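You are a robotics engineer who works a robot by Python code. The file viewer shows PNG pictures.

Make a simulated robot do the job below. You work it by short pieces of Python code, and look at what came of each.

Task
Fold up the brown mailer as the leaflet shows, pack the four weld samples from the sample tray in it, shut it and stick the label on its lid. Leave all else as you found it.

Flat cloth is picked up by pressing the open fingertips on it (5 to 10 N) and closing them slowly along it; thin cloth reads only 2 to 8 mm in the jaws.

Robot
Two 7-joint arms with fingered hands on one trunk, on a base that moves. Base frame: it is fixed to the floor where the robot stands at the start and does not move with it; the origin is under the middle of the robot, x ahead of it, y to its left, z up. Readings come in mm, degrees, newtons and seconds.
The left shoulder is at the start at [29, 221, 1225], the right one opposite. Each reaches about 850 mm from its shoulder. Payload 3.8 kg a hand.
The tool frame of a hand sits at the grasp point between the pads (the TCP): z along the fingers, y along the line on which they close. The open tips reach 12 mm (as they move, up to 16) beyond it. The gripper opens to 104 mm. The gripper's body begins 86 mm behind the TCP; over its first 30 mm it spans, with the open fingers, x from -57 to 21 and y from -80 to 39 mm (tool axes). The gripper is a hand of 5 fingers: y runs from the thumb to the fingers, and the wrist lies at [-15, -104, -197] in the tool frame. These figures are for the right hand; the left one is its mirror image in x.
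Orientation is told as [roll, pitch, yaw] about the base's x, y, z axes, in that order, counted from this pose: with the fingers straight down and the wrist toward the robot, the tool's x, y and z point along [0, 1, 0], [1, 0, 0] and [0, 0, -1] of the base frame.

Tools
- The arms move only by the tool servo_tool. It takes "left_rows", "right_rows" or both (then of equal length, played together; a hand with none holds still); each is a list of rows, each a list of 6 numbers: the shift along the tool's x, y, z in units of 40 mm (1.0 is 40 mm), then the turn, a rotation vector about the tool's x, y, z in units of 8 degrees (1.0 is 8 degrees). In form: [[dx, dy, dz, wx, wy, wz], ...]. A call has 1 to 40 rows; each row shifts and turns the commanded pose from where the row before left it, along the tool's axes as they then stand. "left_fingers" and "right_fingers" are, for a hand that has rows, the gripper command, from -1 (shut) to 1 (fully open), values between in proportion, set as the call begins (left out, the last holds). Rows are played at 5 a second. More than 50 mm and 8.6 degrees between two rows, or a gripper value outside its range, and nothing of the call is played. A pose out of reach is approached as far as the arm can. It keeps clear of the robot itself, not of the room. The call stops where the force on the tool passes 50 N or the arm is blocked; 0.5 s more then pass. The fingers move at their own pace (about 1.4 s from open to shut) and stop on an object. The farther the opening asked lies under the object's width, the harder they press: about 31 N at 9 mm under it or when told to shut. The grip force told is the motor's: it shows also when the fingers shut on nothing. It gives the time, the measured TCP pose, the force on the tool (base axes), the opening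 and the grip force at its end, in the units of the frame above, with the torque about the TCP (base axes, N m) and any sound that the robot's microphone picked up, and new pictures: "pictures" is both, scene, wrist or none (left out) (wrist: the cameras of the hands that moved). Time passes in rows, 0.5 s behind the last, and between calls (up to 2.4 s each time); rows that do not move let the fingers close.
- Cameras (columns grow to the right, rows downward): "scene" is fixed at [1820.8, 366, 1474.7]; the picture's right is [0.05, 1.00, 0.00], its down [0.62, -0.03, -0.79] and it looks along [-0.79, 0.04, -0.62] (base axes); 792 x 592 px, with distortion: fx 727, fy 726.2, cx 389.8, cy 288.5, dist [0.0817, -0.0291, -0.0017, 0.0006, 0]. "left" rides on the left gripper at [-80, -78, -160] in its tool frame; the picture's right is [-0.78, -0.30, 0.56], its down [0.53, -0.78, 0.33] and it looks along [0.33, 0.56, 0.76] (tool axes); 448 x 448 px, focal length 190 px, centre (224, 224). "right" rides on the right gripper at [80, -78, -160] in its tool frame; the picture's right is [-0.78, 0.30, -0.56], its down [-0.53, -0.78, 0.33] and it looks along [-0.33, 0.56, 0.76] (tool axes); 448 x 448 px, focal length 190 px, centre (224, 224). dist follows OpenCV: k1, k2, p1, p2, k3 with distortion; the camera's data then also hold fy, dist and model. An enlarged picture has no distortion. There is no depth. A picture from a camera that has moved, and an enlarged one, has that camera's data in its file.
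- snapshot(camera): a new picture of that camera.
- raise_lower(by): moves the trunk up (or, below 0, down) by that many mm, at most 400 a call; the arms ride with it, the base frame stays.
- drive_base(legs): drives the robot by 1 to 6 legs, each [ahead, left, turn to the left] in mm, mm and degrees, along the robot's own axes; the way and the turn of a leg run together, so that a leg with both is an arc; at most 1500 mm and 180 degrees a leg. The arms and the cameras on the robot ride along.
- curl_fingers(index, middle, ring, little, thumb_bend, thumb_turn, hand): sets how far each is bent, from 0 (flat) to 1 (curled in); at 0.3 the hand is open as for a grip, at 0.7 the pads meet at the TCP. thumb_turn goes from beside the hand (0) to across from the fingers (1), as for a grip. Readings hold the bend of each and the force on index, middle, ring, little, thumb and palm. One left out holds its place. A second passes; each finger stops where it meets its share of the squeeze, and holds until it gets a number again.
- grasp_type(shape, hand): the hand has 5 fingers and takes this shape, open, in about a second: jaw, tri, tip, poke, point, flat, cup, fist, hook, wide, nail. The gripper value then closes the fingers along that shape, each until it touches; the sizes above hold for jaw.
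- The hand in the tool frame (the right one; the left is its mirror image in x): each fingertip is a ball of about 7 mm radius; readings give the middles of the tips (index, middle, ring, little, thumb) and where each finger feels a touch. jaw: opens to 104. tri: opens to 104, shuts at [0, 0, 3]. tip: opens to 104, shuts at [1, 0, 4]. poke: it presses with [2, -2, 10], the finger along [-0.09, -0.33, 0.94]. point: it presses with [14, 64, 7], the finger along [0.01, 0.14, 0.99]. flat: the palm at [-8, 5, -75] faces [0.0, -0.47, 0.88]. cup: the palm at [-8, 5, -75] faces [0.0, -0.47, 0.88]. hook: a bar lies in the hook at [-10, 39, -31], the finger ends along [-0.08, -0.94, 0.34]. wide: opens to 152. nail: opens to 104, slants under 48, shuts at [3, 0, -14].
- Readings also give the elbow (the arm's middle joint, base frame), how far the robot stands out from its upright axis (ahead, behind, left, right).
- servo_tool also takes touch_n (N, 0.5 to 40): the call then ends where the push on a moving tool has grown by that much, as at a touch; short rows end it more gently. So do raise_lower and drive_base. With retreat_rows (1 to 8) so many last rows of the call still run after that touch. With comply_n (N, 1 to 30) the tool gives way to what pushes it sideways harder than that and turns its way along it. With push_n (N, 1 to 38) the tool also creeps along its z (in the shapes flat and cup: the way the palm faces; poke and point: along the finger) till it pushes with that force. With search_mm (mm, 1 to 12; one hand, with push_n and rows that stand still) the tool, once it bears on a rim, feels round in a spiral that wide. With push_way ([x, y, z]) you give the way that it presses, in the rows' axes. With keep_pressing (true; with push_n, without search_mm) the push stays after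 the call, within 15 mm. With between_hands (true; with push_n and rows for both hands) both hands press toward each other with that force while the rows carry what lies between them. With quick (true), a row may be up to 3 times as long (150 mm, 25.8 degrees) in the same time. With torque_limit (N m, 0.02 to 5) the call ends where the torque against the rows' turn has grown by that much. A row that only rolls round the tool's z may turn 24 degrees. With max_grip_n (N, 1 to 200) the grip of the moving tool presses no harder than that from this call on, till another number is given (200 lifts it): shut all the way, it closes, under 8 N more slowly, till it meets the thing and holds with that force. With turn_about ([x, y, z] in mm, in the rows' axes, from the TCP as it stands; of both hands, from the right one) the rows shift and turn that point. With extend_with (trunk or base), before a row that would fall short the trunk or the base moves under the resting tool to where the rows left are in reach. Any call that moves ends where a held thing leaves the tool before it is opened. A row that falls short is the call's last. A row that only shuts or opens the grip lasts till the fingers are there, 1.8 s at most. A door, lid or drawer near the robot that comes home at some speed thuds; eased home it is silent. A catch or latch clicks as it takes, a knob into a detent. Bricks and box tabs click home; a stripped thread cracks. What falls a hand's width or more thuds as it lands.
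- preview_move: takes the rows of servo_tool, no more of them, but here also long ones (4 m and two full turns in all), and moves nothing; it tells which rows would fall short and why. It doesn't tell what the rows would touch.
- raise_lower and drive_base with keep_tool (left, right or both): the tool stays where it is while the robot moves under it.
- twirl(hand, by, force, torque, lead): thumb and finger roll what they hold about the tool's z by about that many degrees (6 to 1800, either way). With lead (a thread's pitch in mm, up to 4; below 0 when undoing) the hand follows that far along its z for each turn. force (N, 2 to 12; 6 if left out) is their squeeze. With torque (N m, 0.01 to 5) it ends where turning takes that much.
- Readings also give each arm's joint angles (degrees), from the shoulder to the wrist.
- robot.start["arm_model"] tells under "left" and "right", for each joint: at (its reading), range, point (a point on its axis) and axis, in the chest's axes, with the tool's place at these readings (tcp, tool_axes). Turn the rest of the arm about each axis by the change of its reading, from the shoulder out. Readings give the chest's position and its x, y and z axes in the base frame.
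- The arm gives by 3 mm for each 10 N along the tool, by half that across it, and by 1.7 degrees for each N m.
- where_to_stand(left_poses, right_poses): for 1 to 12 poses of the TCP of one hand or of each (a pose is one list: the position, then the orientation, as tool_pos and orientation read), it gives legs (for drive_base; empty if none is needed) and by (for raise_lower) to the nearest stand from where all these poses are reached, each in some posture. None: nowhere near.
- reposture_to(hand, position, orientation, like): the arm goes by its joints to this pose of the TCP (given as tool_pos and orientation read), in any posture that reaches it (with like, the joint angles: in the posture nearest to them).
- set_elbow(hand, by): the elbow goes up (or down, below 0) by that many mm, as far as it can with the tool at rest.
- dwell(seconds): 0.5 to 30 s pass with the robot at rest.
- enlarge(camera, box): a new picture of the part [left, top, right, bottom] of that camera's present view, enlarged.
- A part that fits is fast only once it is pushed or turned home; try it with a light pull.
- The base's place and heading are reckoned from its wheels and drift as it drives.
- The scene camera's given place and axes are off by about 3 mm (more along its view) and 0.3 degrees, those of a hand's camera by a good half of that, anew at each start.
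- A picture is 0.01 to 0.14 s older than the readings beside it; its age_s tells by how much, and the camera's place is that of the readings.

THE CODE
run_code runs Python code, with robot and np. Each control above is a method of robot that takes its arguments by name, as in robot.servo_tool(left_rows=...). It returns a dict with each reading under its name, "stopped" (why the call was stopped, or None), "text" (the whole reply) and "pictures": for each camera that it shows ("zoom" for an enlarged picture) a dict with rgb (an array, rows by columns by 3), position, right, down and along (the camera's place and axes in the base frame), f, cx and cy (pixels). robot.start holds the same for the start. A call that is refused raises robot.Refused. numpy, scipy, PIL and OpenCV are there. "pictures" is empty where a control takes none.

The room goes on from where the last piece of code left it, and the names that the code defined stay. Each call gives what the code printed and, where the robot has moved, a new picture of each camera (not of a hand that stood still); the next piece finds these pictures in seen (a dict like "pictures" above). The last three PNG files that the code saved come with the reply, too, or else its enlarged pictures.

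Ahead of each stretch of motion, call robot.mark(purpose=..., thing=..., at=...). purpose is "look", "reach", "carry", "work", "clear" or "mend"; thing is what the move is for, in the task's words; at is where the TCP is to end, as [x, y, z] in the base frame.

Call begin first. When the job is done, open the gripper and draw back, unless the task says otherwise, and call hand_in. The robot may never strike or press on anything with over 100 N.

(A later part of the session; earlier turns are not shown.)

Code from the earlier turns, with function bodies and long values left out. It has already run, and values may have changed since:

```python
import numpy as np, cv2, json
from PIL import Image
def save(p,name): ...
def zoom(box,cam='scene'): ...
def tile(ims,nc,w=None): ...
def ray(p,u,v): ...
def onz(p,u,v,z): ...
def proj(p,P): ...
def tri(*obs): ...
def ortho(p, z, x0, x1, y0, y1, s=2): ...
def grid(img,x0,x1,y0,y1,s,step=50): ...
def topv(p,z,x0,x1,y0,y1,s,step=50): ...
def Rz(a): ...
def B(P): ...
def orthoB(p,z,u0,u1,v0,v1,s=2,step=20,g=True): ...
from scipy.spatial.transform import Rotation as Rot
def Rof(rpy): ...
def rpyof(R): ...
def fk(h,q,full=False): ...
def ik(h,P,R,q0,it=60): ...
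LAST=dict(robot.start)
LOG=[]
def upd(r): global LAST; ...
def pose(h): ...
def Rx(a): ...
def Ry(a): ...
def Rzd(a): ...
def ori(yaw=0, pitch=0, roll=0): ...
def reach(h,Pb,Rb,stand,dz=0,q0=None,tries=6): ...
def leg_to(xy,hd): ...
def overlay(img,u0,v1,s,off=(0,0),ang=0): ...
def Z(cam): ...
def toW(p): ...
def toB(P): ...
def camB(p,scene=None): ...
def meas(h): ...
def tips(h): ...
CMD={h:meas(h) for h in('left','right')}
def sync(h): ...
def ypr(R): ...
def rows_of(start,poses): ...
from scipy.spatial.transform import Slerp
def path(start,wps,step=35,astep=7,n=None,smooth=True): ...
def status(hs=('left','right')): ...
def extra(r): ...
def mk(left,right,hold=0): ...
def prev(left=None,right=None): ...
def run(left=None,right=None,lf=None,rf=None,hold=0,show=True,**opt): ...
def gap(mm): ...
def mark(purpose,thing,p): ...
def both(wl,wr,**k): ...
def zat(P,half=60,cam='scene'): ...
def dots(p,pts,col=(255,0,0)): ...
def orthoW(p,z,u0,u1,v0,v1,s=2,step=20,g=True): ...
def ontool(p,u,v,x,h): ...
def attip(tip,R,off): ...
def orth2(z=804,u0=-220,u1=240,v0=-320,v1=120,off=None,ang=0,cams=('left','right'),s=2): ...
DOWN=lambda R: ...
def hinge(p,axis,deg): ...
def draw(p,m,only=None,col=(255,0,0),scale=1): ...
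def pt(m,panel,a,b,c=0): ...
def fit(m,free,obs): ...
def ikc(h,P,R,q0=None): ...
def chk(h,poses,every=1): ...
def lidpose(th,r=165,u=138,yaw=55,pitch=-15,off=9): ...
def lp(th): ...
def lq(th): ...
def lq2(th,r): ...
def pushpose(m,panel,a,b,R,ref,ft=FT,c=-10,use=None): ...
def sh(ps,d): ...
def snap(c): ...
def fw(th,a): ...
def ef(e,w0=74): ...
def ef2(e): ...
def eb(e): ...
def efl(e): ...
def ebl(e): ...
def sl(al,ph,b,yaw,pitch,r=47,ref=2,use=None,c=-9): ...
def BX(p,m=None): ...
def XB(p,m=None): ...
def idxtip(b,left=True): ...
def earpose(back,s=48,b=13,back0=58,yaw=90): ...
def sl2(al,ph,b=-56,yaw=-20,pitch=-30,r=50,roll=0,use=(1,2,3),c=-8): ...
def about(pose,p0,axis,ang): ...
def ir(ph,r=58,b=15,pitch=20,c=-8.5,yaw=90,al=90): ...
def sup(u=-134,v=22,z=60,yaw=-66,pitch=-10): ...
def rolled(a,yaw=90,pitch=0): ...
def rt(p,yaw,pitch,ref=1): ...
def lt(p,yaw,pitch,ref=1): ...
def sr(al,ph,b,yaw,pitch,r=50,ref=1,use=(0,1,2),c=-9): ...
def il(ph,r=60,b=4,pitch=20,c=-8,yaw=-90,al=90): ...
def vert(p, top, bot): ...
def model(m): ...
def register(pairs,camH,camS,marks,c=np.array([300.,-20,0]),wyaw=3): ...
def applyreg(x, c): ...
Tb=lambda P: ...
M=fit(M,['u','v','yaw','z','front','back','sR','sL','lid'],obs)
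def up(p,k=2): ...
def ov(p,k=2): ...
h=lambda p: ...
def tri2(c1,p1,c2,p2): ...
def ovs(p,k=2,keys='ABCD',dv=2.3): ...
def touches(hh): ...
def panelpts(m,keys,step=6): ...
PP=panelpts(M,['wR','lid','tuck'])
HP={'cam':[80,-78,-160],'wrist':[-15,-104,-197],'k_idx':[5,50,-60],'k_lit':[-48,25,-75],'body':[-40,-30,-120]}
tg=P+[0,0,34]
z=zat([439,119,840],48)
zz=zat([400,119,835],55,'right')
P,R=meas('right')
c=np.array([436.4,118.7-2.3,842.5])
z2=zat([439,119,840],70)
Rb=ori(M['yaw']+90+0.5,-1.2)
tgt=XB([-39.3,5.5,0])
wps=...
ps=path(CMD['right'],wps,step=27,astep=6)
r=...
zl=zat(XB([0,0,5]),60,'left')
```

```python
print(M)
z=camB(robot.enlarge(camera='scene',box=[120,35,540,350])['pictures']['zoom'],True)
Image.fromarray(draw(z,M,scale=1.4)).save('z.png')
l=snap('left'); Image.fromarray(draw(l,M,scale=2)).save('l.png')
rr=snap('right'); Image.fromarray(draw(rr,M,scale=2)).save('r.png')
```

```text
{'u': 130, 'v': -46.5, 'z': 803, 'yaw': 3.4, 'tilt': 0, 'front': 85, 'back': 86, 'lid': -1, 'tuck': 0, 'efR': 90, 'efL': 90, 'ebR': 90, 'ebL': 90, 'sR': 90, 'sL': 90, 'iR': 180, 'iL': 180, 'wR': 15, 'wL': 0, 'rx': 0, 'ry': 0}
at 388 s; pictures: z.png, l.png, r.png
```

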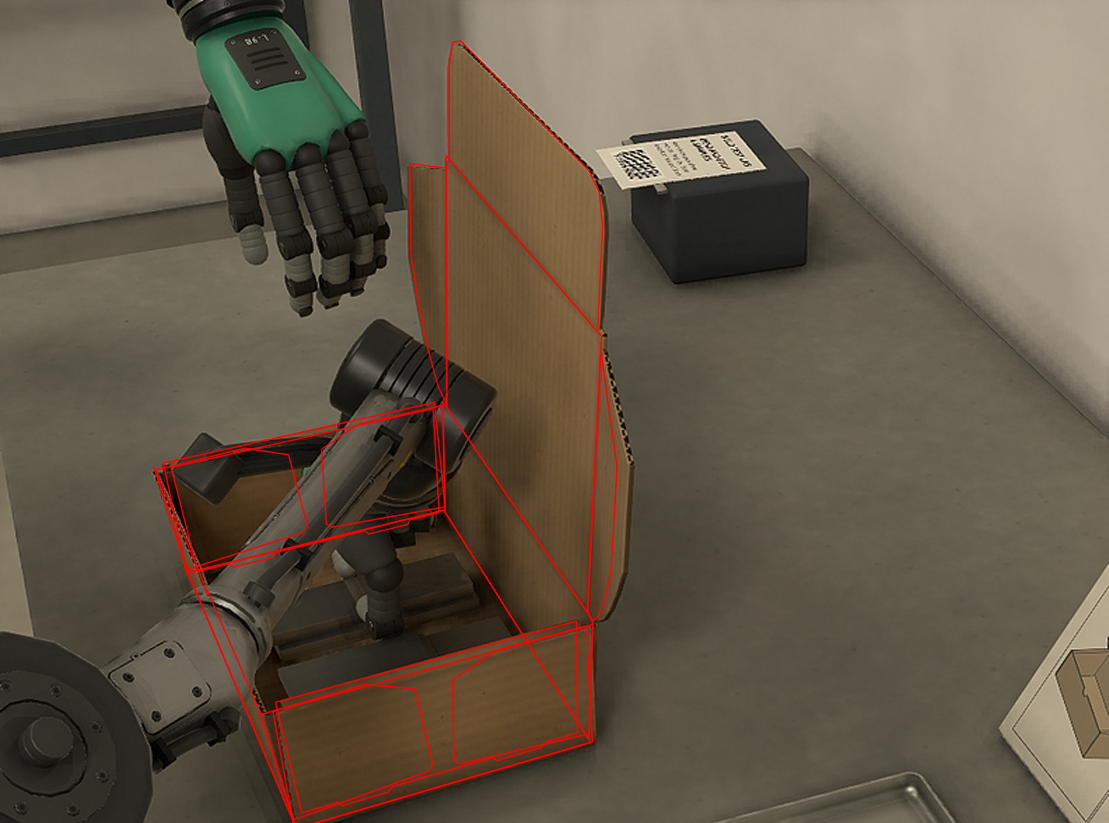

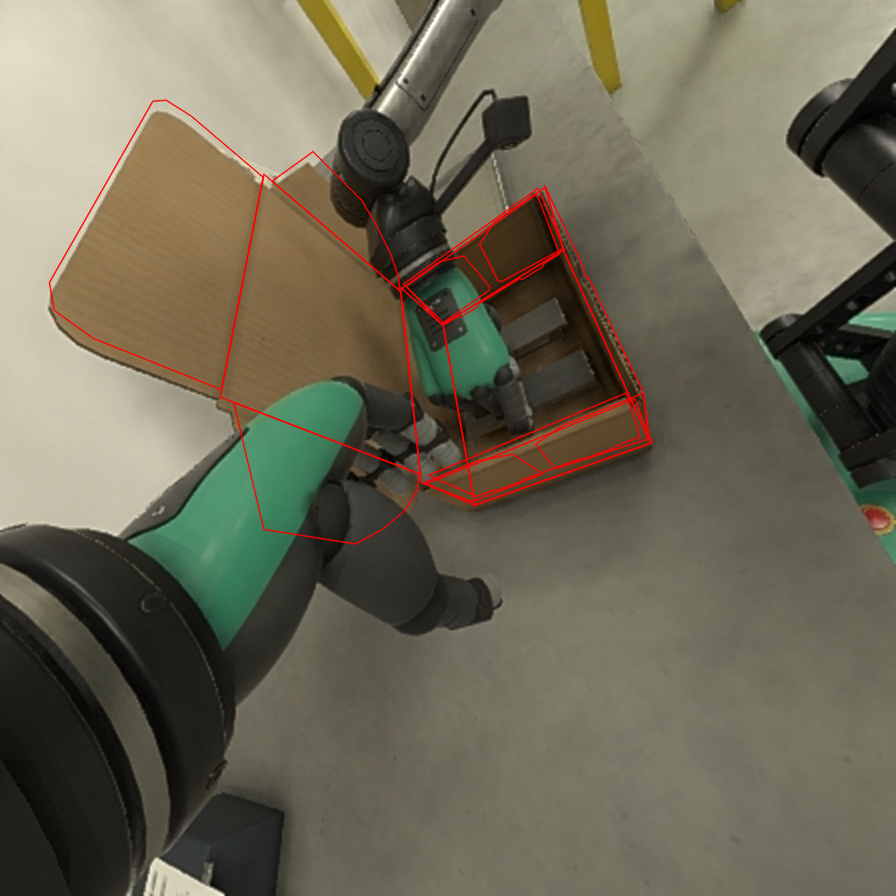

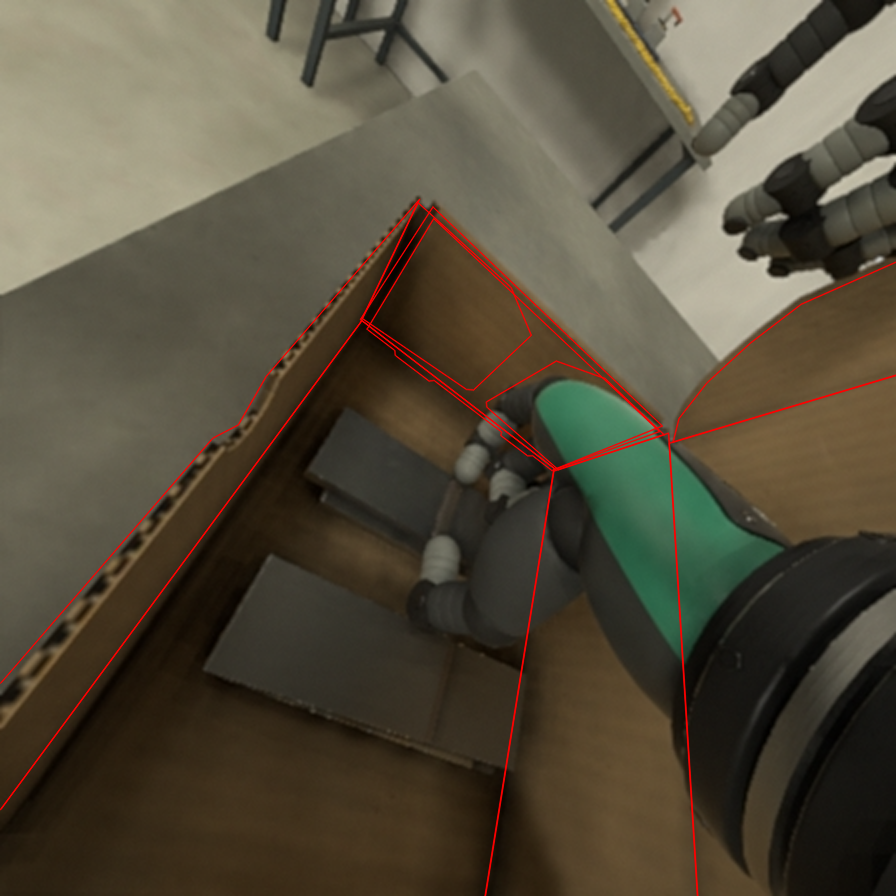

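```python
M['wR']=5
SG={'right':1,'left':-1}
def jawtips(hh,g):
    t=np.array([[6,g/2+7.8,3],[-11,g/2+7.5,4],[-27,g/2+8.5,0.4],[-43,g/2+11,-12],[0,-(g/2+9),3]],float); t[:,0]*=SG[hh]; return t
def spheres(hh,g):
    t=jawtips('right',g); L=[]
    for f in t[:4]: L+= [(*f,7),(*(f+[0,10,-20]),8),(*(f+[0,14,-45]),9),(f[0],25,-85,12)]
    L+=[(*t[4],8),(*(t[4]+[-2,-14,-20]),10),(-5,-52,-55,12),(-8,-50,-95,22),(-5,-10,-105,26),(-33,-10,-105,26),(-17,-45,-135,32),(-15,-104,-197,40),(80,-78,-160,25)]
    L=np.array(L,float); L[:,0]*=SG[hh]; return L
def clear(hh,pose,g,PP,skip=()):
    L=spheres(hh,g); C=pose[0]+L[:,:3]@pose[1].T
    d=np.array([np.min(np.linalg.norm(PP-c,axis=1)) for c in C])-L[:,3]-1.5
    for i in skip: d[i]=999
    return d.min().round(),int(d.argmin())
def RX(hh,m,a,e):
    s=SG[hh]; a=np.radians(a); e=np.radians(e)
    z_=np.array([-s*np.cos(a),0,np.sin(a)]); y_=np.array([-s*np.sin(a),0,-np.cos(a)])
    z_=np.cos(e)*z_-np.sin(e)*np.array([0,1,0]); x_=np.cross(y_,z_)
    return model(m)[1]['lid'][:3,:3]@np.c_[x_,y_,z_]
GX=40; AX=30; EX=15
def thumb_at(hh,m,x,s,c,a=None,e=None,g=None):
    R=RX(hh,m,AX if a is None else a,EX if e is None else e)
    return attip(pt(m,'lid',SG[hh]*x,160+s,c),R,jawtips(hh,g or GX)[4])
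def wingpose(hh,m,w,d,s,r=9.5,**k):
    w=np.radians(w); return thumb_at(hh,m,114+d*np.cos(w)+r*np.sin(w),s,d*np.sin(w)-r*np.cos(w),**k)
def approach(hh,m): return [thumb_at(hh,m,*q) for q in [(243,85,70),(232,82,20),(205,80,-18),(183,78,-27),(167,78,-22)]]
SW=[(0,53,78),(20,53,78),(40,52,78),(60,50,84),(78,45,100),(90,41,110),(99,38,115)]
PP=panelpts(M,['wR','wL','lid','tuck','sR','sL','front','back'])
for hh in ('left','right'):
    ps_=approach(hh,M)+[wingpose(hh,M,*q) for q in SW]+[wingpose(hh,{**M,'lid':l_},99,38,115) for l_ in (15,30,45,55)]
    print(hh); chk(hh,ps_)
    print([clear(hh,p_,GX,PP) for p_ in ps_[:5]])
print(robot.start['arm_model']['right']['range'] if 'range' in robot.start['arm_model']['right'] else [j['range'] for j in robot.start['arm_model']['right']['joints']])
```

```text
left
0 [-104.  -10.  971.] [ 25.  44. -15.  72. 123. -83.  -4.] 0.0 0.0 [-281. -338. 1038.]
1 [-96.  41. 964.] [ 39.  38. -23.  55. 121. -86.  -9.] 0.0 0.0 [-256. -282. 1051.]
2 [-71.  80. 958.] [ 50.  31. -29.  40. 119. -87. -13.] 0.0 0.0 [-223. -237. 1069.]
3 [-49.  90. 956.] [ 52.  28. -30.  38. 119. -85. -13.] 0.0 0.0 [-211. -228. 1070.]
4 [-33.  86. 956.] [ 49.  28. -29.  44. 118. -82. -11.] 0.0 0.0 [-213. -237. 1060.]
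5 [-32.  73. 957.] [ 45.  31. -28.  50. 119. -81.  -8.] 0.0 0.0 [-223. -253. 1050.]
6 [-31.  55. 959.] [ 39.  33. -26.  59. 119. -79.  -6.] 0.0 0.0 [-235. -274. 1040.]
7 [-23.  38. 960.] [ 35.  35. -24.  66. 119. -76.  -3.] 0.0 0.0 [-243. -292. 1031.]
8 [-10.  27. 967.] [ 32.  36. -24.  72. 119. -74.  -1.] 0.0 0.0 [-248. -304. 1027.]
9 [  5.  26. 984.] [ 32.  37. -24.  76. 118. -71.   3.] 0.0 0.0 [-249. -305. 1028.]
10 [ 14.  29. 993.] [ 33.  36. -25.  78. 118. -70.   5.] 0.2 0.0 [-249. -301. 1029.]
11 [ 20.  31. 998.] [ 33.  36. -25.  78. 118. -70.   6.] 0.1 0.0 [-247. -298. 1030.]
12 [ 22.  -1. 993.] [ 23.  38. -20.  89. 117. -65.  -8.] 0.0 0.0 [-258. -338. 1016.]
13 [ 23. -28. 980.] [ 13.  38. -14.  97. 118. -61. -24.] 0.0 0.0 [-259. -374. 1003.]
14 [ 25. -52. 961.] [  5.  35.  -9. 101. 118. -61. -42.] 0.1 0.0 [-249. -408.  988.]
15 [ 25. -64. 945.] [  0.  33.  -6. 102. 118. -62. -55.] 0.0 0.0 [-237. -428.  979.]
[(np.float64(30.0), 0), (np.float64(27.0), 0), (np.float64(20.0), 16), (np.float64(18.0), 16), (np.float64(11.0), 17)]
right
0 [358.  18. 971.] [ 36.  42. -23.  61. 124. -88.  -8.] 0.0 0.0 [ 542. -284. 1051.]
1 [344.  67. 964.] [ 51.  33. -32.  40. 123. -91. -14.] 0.0 0.0 [ 503. -225. 1074.]
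2 [314. 103. 958.] [ 66.  21. -39.  11. 121. -95. -24.] 2.4 0.7 [ 442. -171. 1119.]
3 [292. 110. 956.] [ 66.  19. -39.  11. 121. -92. -24.] 3.2 1.0 [ 431. -168. 1118.]
4 [276. 104. 956.] [ 62.  20. -38.  19. 121. -90. -20.] 0.2 0.1 [ 439. -177. 1102.]
5 [277.  92. 957.] [ 55.  25. -35.  35. 121. -86. -15.] 0.0 0.0 [ 465. -202. 1077.]
6 [278.  73. 959.] [ 48.  30. -33.  47. 121. -83. -10.] 0.1 0.0 [ 487. -227. 1059.]
7 [272.  56. 960.] [ 43.  32. -31.  56. 121. -81.  -7.] 0.0 0.0 [ 500. -246. 1047.]
8 [260.  43. 967.] [ 40.  34. -30.  64. 121. -78.  -4.] 0.0 0.0 [ 507. -260. 1040.]
9 [246.  40. 984.] [ 39.  35. -30.  68. 121. -76.  -1.] 0.0 0.0 [ 510. -262. 1040.]
10 [236.  42. 993.] [ 40.  34. -31.  70. 120. -74.   1.] 0.2 0.0 [ 509. -260. 1041.]
11 [230.  44. 998.] [ 40.  34. -31.  70. 120. -74.   2.] 0.1 0.0 [ 507. -257. 1042.]
12 [232.  12. 993.] [ 30.  37. -25.  83. 120. -68. -11.] 0.0 0.0 [ 525. -297. 1025.]
13 [234. -16. 980.] [ 20.  38. -19.  91. 121. -65. -26.] 0.0 0.0 [ 531. -333. 1010.]
14 [235. -39. 961.] [ 11.  37. -14.  95. 121. -65. -44.] 0.1 0.0 [ 527. -367.  995.]
15 [236. -52. 945.] [  7.  34. -11.  96. 122. -66. -56.] 0.0 0.0 [ 519. -386.  985.]
[(np.float64(27.0), 0), (np.float64(32.0), 0), (np.float64(24.0), 16), (np.float64(23.0), 16), (np.float64(16.0), 17)]
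[[-66.0, 170.0], [-23.0, 147.0], [-147.0, 147.0], [2.0, 144.0], [-164.0, 164.0], [-115.0, 115.0], [-172.0, 172.0]]
at 388 s; pictures: none, as the robot has not moved
```

```python
def approach(hh,m): return [thumb_at(hh,m,*q,a=10) for q in [(228,88,78),(222,84,25),(207,80,-20),(185,78,-32),(168,78,-28)]]
SW=[(0,53,78,14,12),(20,53,78,11,15),(40,52,78,10,19),(60,50,84,9.5,23),(78,45,100,9.5,27),(90,41,110,9.5,29),(99,38,115,9.5,30)]
def sweep(hh,m,SW=SW): return [wingpose(hh,m,w,d,s,r=r,a=a) for w,d,s,r,a in SW]
for hh in ('left','right'):
    ps_=approach(hh,M)+sweep(hh,M)
    print(hh); chk(hh,ps_)
    print([int(clear(hh,p_,GX,PP)[0]) for p_ in ps_[:5]])
def sl(Ra,Rb_,t): return Slerp([0,1],Rot.from_matrix([Ra,Rb_]))(t).as_matrix()
P,R=meas('right'); aR=approach('right',M); aL=approach('left',M)
w1R=[(P+[0,0,45],R),(P+[10,-6,92],R),([175,-68,940],sl(R,aR[0][1],0.2)),([270,-55,962],sl(R,aR[0][1],0.6))]
PL,RL=meas('left')
w1L=[(PL+[-15,-2,6],sl(RL,aL[0][1],0.6))]
b1=both(w1L,w1R,step=36,astep=7.5); print(len(b1['left'])); prev(**b1)
for hh in b1: print(hh,[int(clear(hh,p_,GX,PP)[0]) for p_ in b1[hh]])
print('open jaw at stop',clear('right',b1['right'][-1],104,PP))
b2={hh:path(b1[hh][-1],a_,step=30,astep=7.5) for hh,a_ in (('left',aL),('right',aR))}
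for hh in b2: print(hh,[int(clear(hh,p_,GX,PP)[0]) for p_ in b2[hh]],[int(clear(hh,p_,104,PP)[0]) for p_ in b2[hh]])
```

```text
left
0 [-98. -14. 975.] [  1.  48.  -0.  95. 120. -58.   6.] 0.0 0.0 [-299. -421. 1031.]
1 [-95.  38. 966.] [ 16.  45. -10.  83. 119. -60.   4.] 0.1 0.0 [-285. -368. 1028.]
2 [-83.  84. 958.] [ 28.  40. -17.  71. 117. -61.   2.] 0.1 0.0 [-264. -322. 1030.]
3 [-62.  97. 955.] [ 31.  37. -20.  69. 116. -59.   2.] 0.0 0.0 [-254. -309. 1029.]
4 [-44.  94. 955.] [ 30.  37. -21.  72. 115. -57.   4.] 0.0 0.0 [-253. -312. 1026.]
5 [-42.  80. 957.] [ 28.  38. -21.  74. 116. -58.   4.] 0.1 0.0 [-256. -319. 1024.]
6 [-39.  58. 958.] [ 25.  39. -19.  77. 117. -60.   3.] 0.0 0.0 [-262. -330. 1023.]
7 [-29.  40. 960.] [ 25.  39. -20.  79. 117. -63.   3.] 0.0 0.0 [-262. -333. 1022.]
8 [-13.  28. 967.] [ 26.  39. -21.  80. 118. -65.   3.] 0.0 0.0 [-260. -329. 1022.]
9 [  3.  27. 983.] [ 29.  38. -23.  80. 118. -68.   4.] 0.0 0.0 [-254. -315. 1025.]
10 [ 13.  29. 993.] [ 32.  37. -24.  79. 117. -69.   5.] 0.0 0.0 [-250. -305. 1028.]
11 [ 20.  31. 998.] [ 33.  36. -25.  78. 117. -70.   6.] 0.1 0.0 [-246. -298. 1030.]
[33, 34, 23, 22, 8]
right
0 [353.  12. 975.] [ 12.  48.  -9.  88. 123. -62.   3.] 0.0 0.0 [ 574. -369. 1037.]
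1 [344.  64. 966.] [ 26.  43. -18.  74. 121. -64.   1.] 0.2 0.0 [ 551. -317. 1037.]
2 [326. 108. 958.] [ 37.  37. -24.  61. 119. -66.  -2.] 0.2 0.0 [ 523. -272. 1043.]
3 [303. 118. 955.] [ 39.  34. -26.  59. 118. -64.  -2.] 0.0 0.0 [ 511. -261. 1042.]
4 [287. 113. 955.] [ 38.  35. -27.  63. 118. -61.  -0.] 0.0 0.0 [ 511. -266. 1038.]
5 [285.  99. 957.] [ 36.  36. -27.  66. 118. -62.  -0.] 0.1 0.0 [ 516. -273. 1036.]
6 [286.  77. 958.] [ 34.  37. -26.  69. 119. -65.  -0.] 0.0 0.0 [ 523. -284. 1033.]
7 [278.  58. 960.] [ 33.  37. -26.  71. 120. -67.  -1.] 0.0 0.0 [ 524. -287. 1032.]
8 [263.  45. 967.] [ 33.  37. -27.  72. 120. -70.  -0.] 0.0 0.0 [ 522. -285. 1032.]
9 [247.  41. 983.] [ 36.  36. -29.  72. 120. -72.   1.] 0.0 0.0 [ 516. -273. 1036.]
10 [237.  42. 993.] [ 39.  35. -30.  71. 120. -73.   2.] 0.0 0.0 [ 511. -264. 1039.]
11 [230.  44. 998.] [ 40.  34. -31.  70. 120. -74.   2.] 0.1 0.0 [ 506. -258. 1041.]
[31, 36, 27, 26, 14]
13
every row is in reach
left fingertips at the last pose, as now bent (base frame): [[781.0, 180.0, 969.0], [771.0, 185.0, 957.0], [758.0, 191.0, 948.0], [739.0, 198.0, 945.0], [758.0, 110.0, 955.0]]
right fingertips at the last pose, as now bent (base frame): [[1083.0, 257.0, 978.0], [1129.0, 279.0, 995.0], [1137.0, 293.0, 987.0], [1143.0, 302.0, 982.0], [1123.0, 237.0, 969.0]]
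left [18, 14, 10, 6, 5, 6, 10, 14, 17, 21, 25, 27, 29]
right [27, 31, 39, 41, 45, 45, 42, 39, 36, 32, 27, 23, 18]
open jaw at stop (np.float64(-3.0), 14)
left [36, 39, 40, 41, 39, 35, 27, 27, 30, 23, 23, 8] [5, 9, 14, 13, 16, 21, 27, 48, 51, 29, 7, -6]
right [21, 33, 40, 42, 40, 33, 28, 30, 30, 26, 28, 14] [-7, 2, 10, 12, 12, 19, 30, 50, 50, 29, 9, -7]
at 388 s; pictures: scene
```

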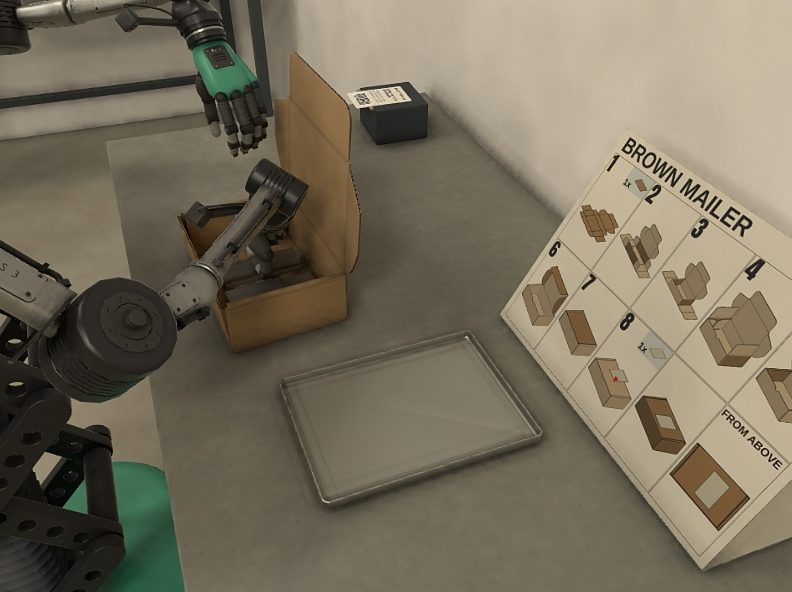

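```python
w1R=[(P+[0,0,45],R),(P+[10,-6,92],R),([180,-75,942],sl(R,aR[0][1],0.2)),([305,-75,975],sl(R,aR[0][1],0.62))]
w1L=[(PL+[-28,-22,6],sl(RL,aL[0][1],0.3)),(PL+[-38,-14,12],sl(RL,aL[0][1],0.62))]
b1=both(w1L,w1R,step=36,astep=7.5)
cl={hh:[int(clear(hh,p_,50,PP)[0]) for p_ in b1[hh]] for hh in b1}; print(cl, clear('right',b1['right'][-1],104,PP))
aL2=[thumb_at('left',M,*q,a=10) for q in [(232,88,60),(222,84,20),(207,80,-22),(185,78,-34),(170,78,-32)]]
aR2=[thumb_at('right',M,*q,a=10) for q in [(234,88,60),(222,84,20),(207,80,-20),(185,78,-32),(170,78,-29)]]
b2={hh:path(b1[hh][-1],a_,step=30,astep=7.5) for hh,a_ in (('left',aL2),('right',aR2))}
for hh in b2: print(hh,[int(clear(hh,p_,GX,PP)[0]) for p_ in b2[hh]],[int(clear(hh,p_,104,PP)[0]) for p_ in b2[hh]])
assert min(cl['left'])>=12 and min(cl['right'])>=15
mark('clear','weld sample',[P[0],P[1],900])
r=run(right=[(P+[-1,0,-0.5],R),(P+[-2,0,1],R)],rf=gap(42),show=False)
mark('reach','mailer lid wings',aR2[-1][0])
b1=both(w1L,w1R,step=36,astep=7.5)
r=run(**b1,lf=gap(GX),max_grip_n=200)
```

```text
{'left': [21, 21, 20, 22, 25, 30, 34, 39, 43, 47, 49, 50, 50], 'right': [27, 31, 39, 43, 50, 52, 49, 46, 43, 41, 38, 36, 39]} (np.float64(16.0), 14)
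left [56, 54, 49, 42, 35, 31, 30, 30, 24, 25, 13] [26, 25, 22, 19, 24, 35, 49, 51, 30, 10, -8]
right [50, 53, 50, 44, 36, 32, 34, 31, 26, 28, 15] [19, 22, 20, 16, 20, 36, 52, 52, 30, 11, -6]
  >> None | right_touch: [-, -, -, -, [-0.8, -52.1, -12.5]] | right joints allow a turn about the tool's z of: [140.0, -120.0]
  >> None | left joints allow a turn about the tool's z of: [80.0, -200.0] | right joints allow a turn about the tool's z of: [210.0, -130.0]
left tcp [-97.7 -53.  968.2] ypr [-31.   -8.2 -48.7] cmd-err [ 0.6  2.5 -0.5] F [-0.  -0.4 -0.4] gap 41.0 ff [0.0, 0.0, 0.1, 0.1, 0.0, 0.0] elbow [-334. -401. 1084.] q [  9.  61. -10.  99. 122. -65. -21.]
    idx [-78.1 -34.  973.7] mid [-85.9 -26.6 960.7] ring [-96.7 -17.4 952.2] thumb [-110.6  -77.7  962.2]
right tcp [304.7 -74.  974.5] ypr [ 42.2 -10.7  48.9] cmd-err [-0.3  1.  -0.5] F [-0.3 -0.  -0.2] gap 42.8 ff [0.1, 0.1, 0.0, 0.1, 0.1, 0.0] elbow [ 609. -375. 1086.] q [ 13.  61. -18. 105. 124. -63. -22.]
    idx [295.4 -48.2 990. ] mid [340.2 -53.  997.4] ring [355.5 -42.2 991.4] thumb [333.2 -89.8 979.5]
at 393 s; pictures: scene, right, left
```

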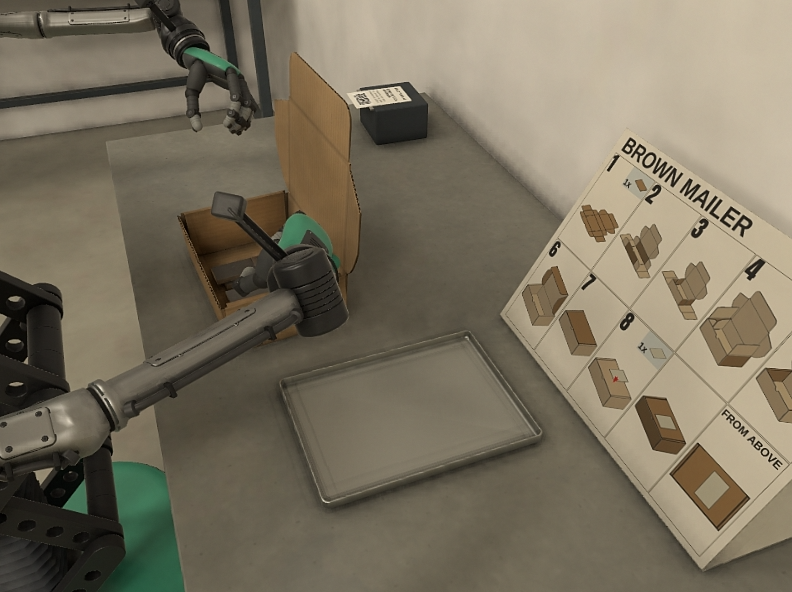

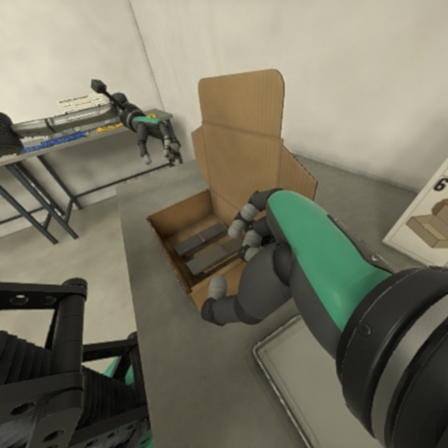

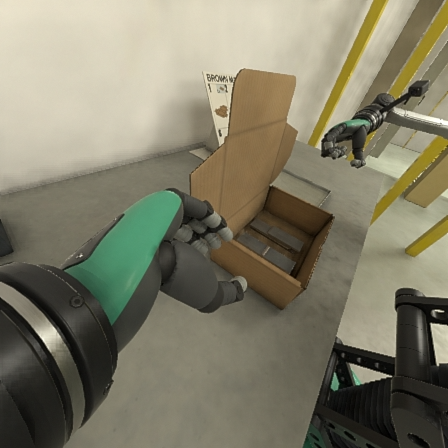

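```python
zl=camB(robot.enlarge(camera='left',box=[130,60,390,320])['pictures']['zoom'],False)
zr=camB(robot.enlarge(camera='right',box=[100,55,360,315])['pictures']['zoom'],False)
K=['lid','tuck','wL','wR','sR','sL','front','back']
Image.fromarray(draw(zl,M,only=K,scale=2.2)).save('l.png'); Image.fromarray(draw(zr,M,only=K,scale=2.2)).save('r.png')
```

```text
at 393 s; pictures: l.png, r.png
```

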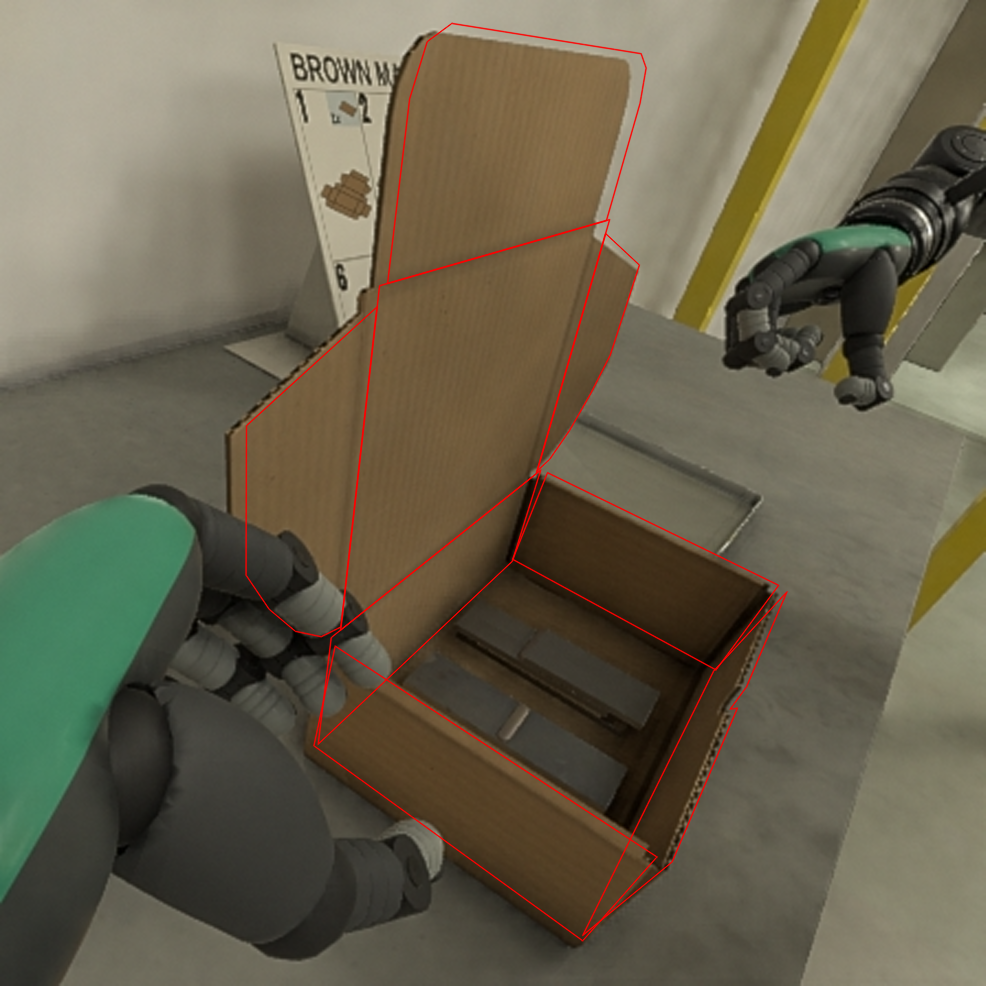

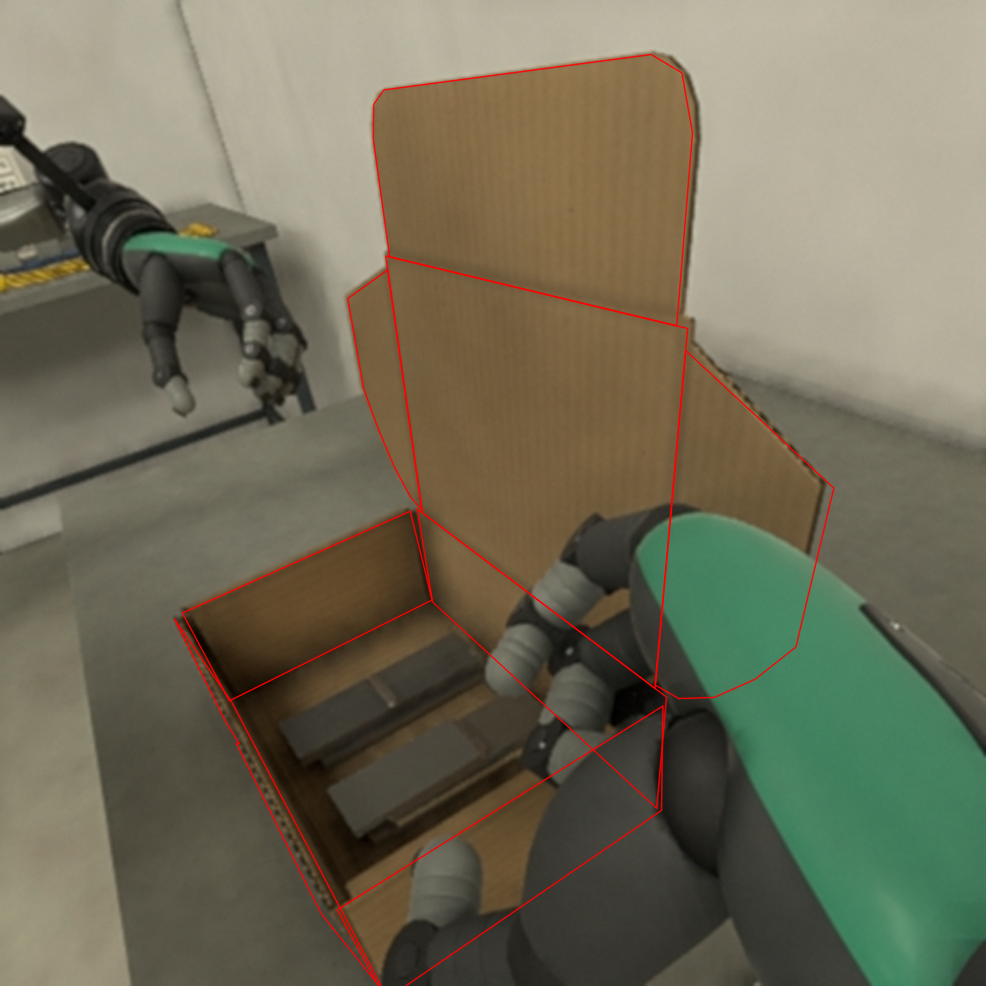

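```python
k_=2.2
def o_(c,pan,a,b,x,y): return (c,pan,a,b,(x+.5)/k_-.5,(y+.5)/k_-.5)
obsL=[o_(zl,'lid',-114,318,365,293),o_(zl,'lid',114,318,596,223),o_(zl,'wL',-181.5,287,231,435),o_(zl,'wR',181.5,287,637,270),o_(zl,'base',-124,-81,579,943),o_(zl,'base',-124,81,309,749),o_(zl,'lid',114,160,531,475)]
obsR=[o_(zr,'lid',-114,318,386,255),o_(zr,'lid',114,318,689,321),o_(zr,'wL',-181.5,287,348,298),o_(zr,'wR',181.5,287,821,486),o_(zr,'lid',-114,160,420,510),o_(zr,'base',-116,-80,232,699),o_(zr,'base',-116,80,431,601)]
Mr=fit(M,['u','v','lid','wR'],obsR[:5])
M2=fit(M,['u','v','z','lid','wR'],obsL)
M3=fit(M,['u','v','lid','wR'],obsL)
# hands seen by the other camera
for c,hh in ((zl,'right'),(zr,'left')): print(hh,((proj(c,tips(hh)[[0,4]])+.5)*k_).round())
```

```text
{'u': 127.4, 'v': -46.2, 'lid': -1.9, 'wR': 8.3} res mm [ 1.3 -0.7 -0.9  2.7  0.7 -0.9 -0.2 -0.6  0.5  0.5]
{'u': 128.3, 'v': -45.8, 'z': 799.7, 'lid': -2.4, 'wR': 9.1} res mm [-0.7 -0.3  0.8  0.5  0.6 -1.4 -0.   0.1 -2.   0.2  1.   0.9  0.6  1.3]
{'u': 124.5, 'v': -46.9, 'lid': -1.7, 'wR': 7.4} res mm [ 0.3 -3.1  3.1 -1.7 -0.4 -2.9  0.5 -1.8 -1.4  2.4 -0.2  1.6  0.7  0.4]
right [[777. 360.]
 [849. 390.]]
left [[249. 380.]
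 [184. 404.]]
at 393 s; pictures: none, as the robot has not moved
```

```python
M.update(u=128,v=-46.2,lid=-2,wR=7)
PP=panelpts(M,['wR','wL','lid','tuck','sR','sL','front','back'])
r=upd(robot.grasp_type(shape='jaw',hand='right')); extra(r)
aL2=[thumb_at('left',M,*q,a=10) for q in [(234,88,60),(224,84,20),(208,80,-22),(185,78,-33),(169,78,-29)]]
aR2=[thumb_at('right',M,*q,a=10) for q in [(236,88,60),(224,84,20),(208,80,-19),(185,78,-29),(169,78,-24)]]
b2=both(aL2,aR2,step=27,astep=7.5)
print({hh:[int(clear(hh,p_,GX,PP)[0]) for p_ in b2[hh]] for hh in b2})
r=run(**b2,rf=gap(GX),lf=gap(GX))
print(touches('left'),touches('right'))
K=['lid','tuck','wL','wR','sR','sL','front','back']
Image.fromarray(draw(snap('left'),M,only=K,scale=2)).save('l.png'); Image.fromarray(draw(snap('right'),M,only=K,scale=2)).save('r.png')
```

```text
{'left': [57, 55, 51, 45, 37, 33, 31, 38, 27, 25, 24, 10], 'right': [49, 51, 49, 44, 37, 34, 36, 40, 29, 29, 28, 13]}
  >> None | left joints allow a turn about the tool's z of: [50.0, -110.0] | right joints allow a turn about the tool's z of: [100.0, -40.0]
left tcp [-46.4  98.9 953.9] ypr [ -6.5   6.  -75.8] cmd-err [ 1.1  2.8 -0.2] F [-0.3  0.3 -0.1] gap 41.0 ff [0.0, 0.1, 0.0, 0.0, 0.0, 0.0] elbow [-258. -307. 1034.] q [ 32.  39. -26.  70. 119. -56.   3.]
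    idx [-38.  125.3 955.7] mid [-41.5 124.4 939.2] ring [-49.9 125.  925. ] thumb [-47.3  70.4 955.8]
right tcp [285.4 108.8 955.8] ypr [13.2  6.  75.9] cmd-err [-0.3 -2.2  1.2] F [-0.2  0.6 -0.7] gap 39.5 ff [0.0, 0.0, 0.0, 0.0, 0.0, 0.0] elbow [ 519. -266. 1043.] q [ 39.  38. -33.  65. 123. -58.   0.]
    idx [273.7 134.2 958.4] mid [278.7 133.7 942. ] ring [286.3 134.  925.9] thumb [288.5  80.5 957.7]
[None, array([-40.1,  95.8, 937.2]), None, None, array([-39.1,  89.6, 951.7])] [None, None, None, None, array([309.2,  61.3, 963.5])]
at 397 s; pictures: scene, right, left, l.png, r.png
```

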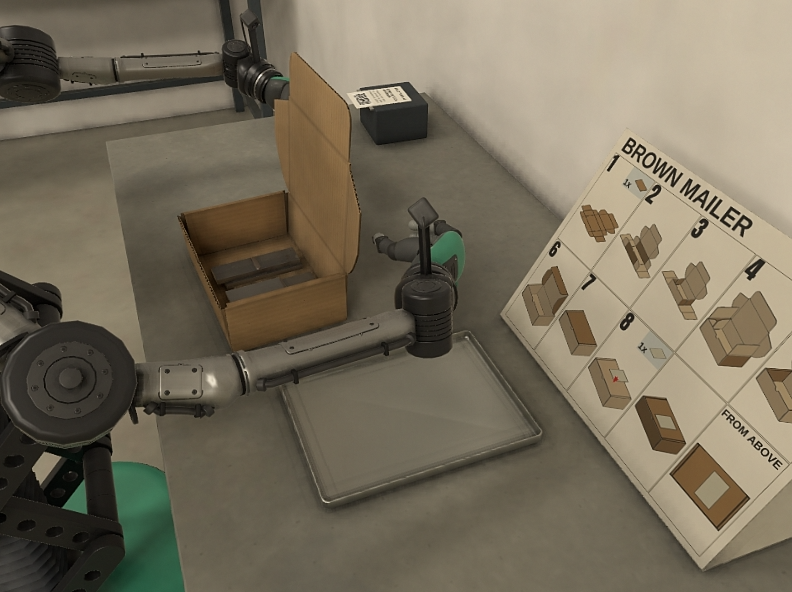

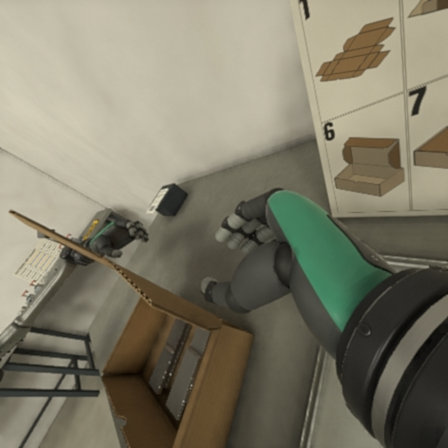

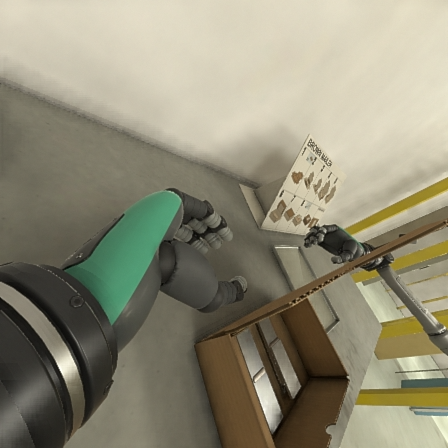

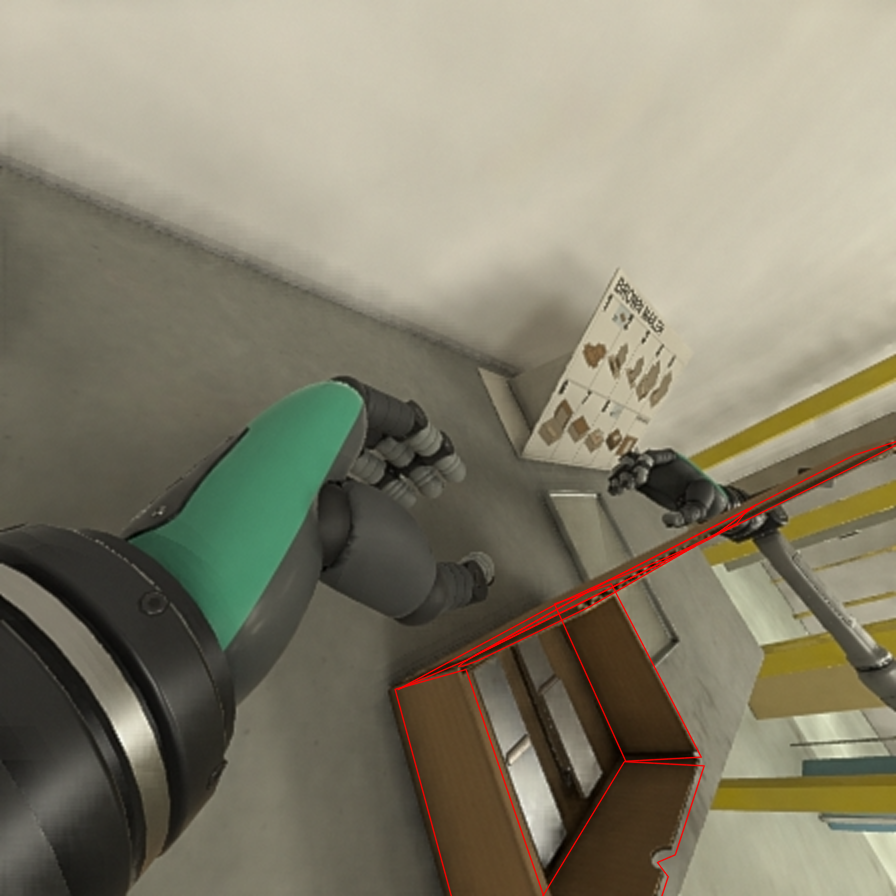

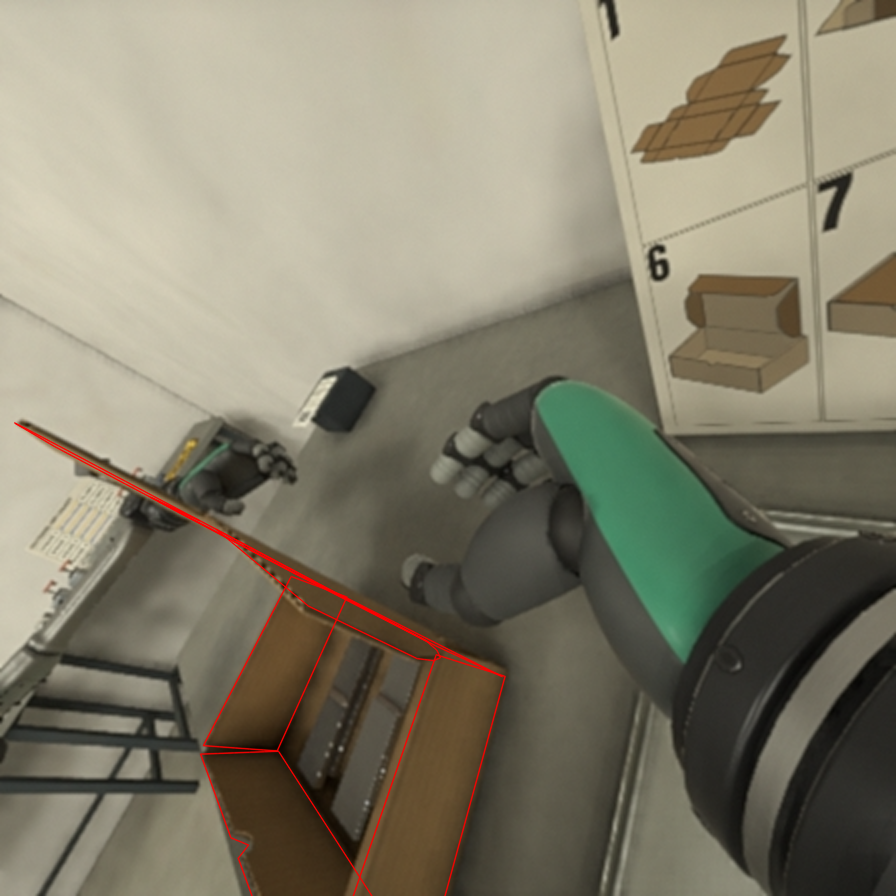

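```python
def upd(r):
    global LAST
    if 'right_tool_pos' in r:
        for hh in('left','right'): LAST[hh+'_touch']=[None]*5
    for k,v in r.items():
        if k not in('pictures','text'): LAST[k]=v
    LOG.append({k:v for k,v in r.items() if k!='pictures'})
    return r
sw=sweep('left',M)[1:6]
mark('work','mailer lid wings',sw[-1][0])
r=run(left=path(CMD['left'],sw,step=11,astep=4),hold=2)
print(touches('left'))
l=snap('left'); Image.fromarray(draw(l,{**M,'wL':90},only=K,scale=2)).save('l.png')
z=camB(robot.enlarge(camera='scene',box=[150,35,470,275])['pictures']['zoom'],True)
Image.fromarray(draw(z,{**M,'wL':90},only=K,scale=1.3)).save('z.png')
```

```text
>> None | left_mean force: [-0.43, 0.94, 0.51] | left_touch: [-, -, -, -, [-1.5, -34.1, 10.3]] | right_mean force: [-0.27, -0.16, 0.54] | left joints allow a turn about the tool's z of: [60.0, -120.0]
left tcp [ 11.7  33.6 993.2] ypr [-25.7   5.5 -77.8] cmd-err [ 0.4  2.7 -0.3] F [0.4 1.6 0.4] gap 40.0 ff [0.0, 0.0, 0.1, 0.0, 1.1, 0.1] elbow [-259. -302. 1042.] q [ 35.  39. -29.  77. 121. -68.   5.]
    idx [ 28.2  55.9 995.4] mid [ 25.2  56.  978.9] ring [ 17.9  59.2 964.4] thumb [  1.2   6.1 995.5]
[None, None, None, None, array([  6.2,  -1.5, 995.8])]
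at 400 s; pictures: scene, left, l.png, z.png
```

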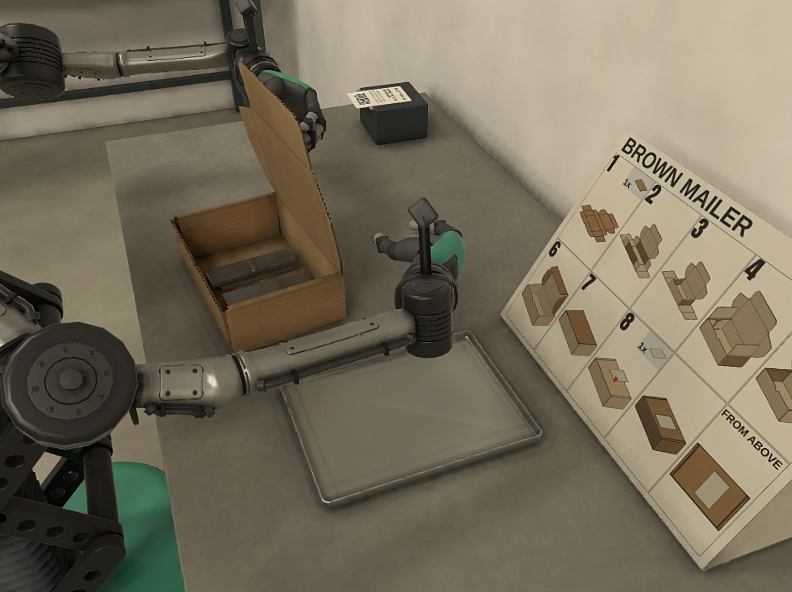

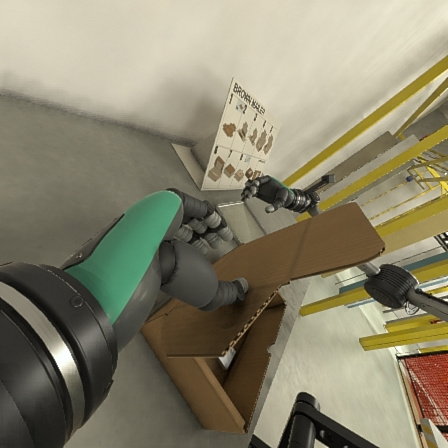

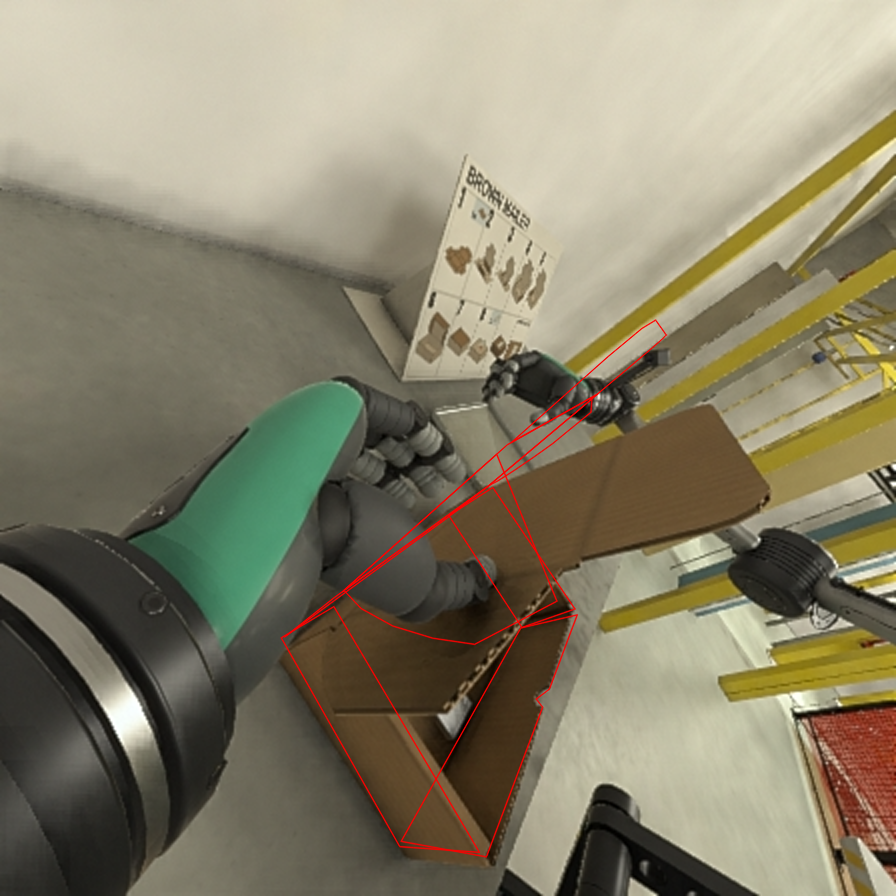

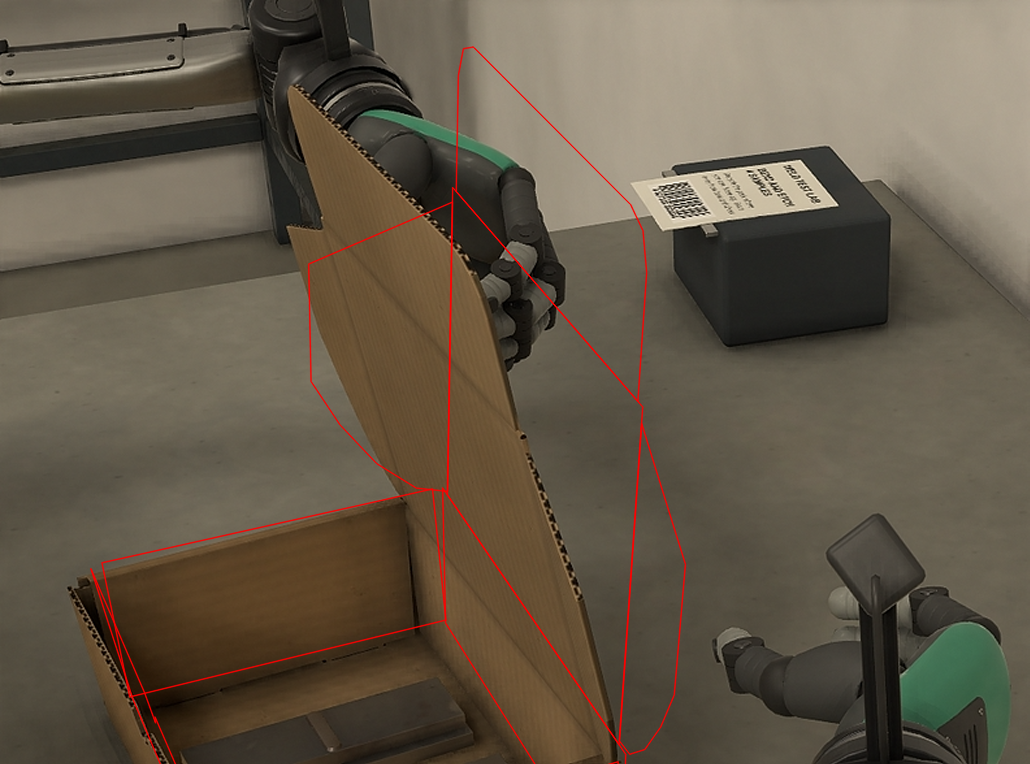

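```python
zl=camB(robot.enlarge(camera='left',box=[120,180,400,448])['pictures']['zoom'],False)
Image.fromarray(cv2.resize(zl['rgb'],None,fx=2.2,fy=2.2,interpolation=cv2.INTER_CUBIC)).save('l.png'); print(zl['rgb'].shape)
zs=camB(robot.enlarge(camera='scene',box=[110,50,510,360])['pictures']['zoom'],True)
Image.fromarray(cv2.resize(zs['rgb'],None,fx=1.4,fy=1.4,interpolation=cv2.INTER_CUBIC)).save('z.png')
zr=camB(robot.enlarge(camera='right',box=[0,180,268,448])['pictures']['zoom'],False)
Image.fromarray(cv2.resize(zr['rgb'],None,fx=2.2,fy=2.2,interpolation=cv2.INTER_CUBIC)).save('r.png')
```

```text
(448, 448, 3)
at 400 s; pictures: l.png, z.png, r.png
```

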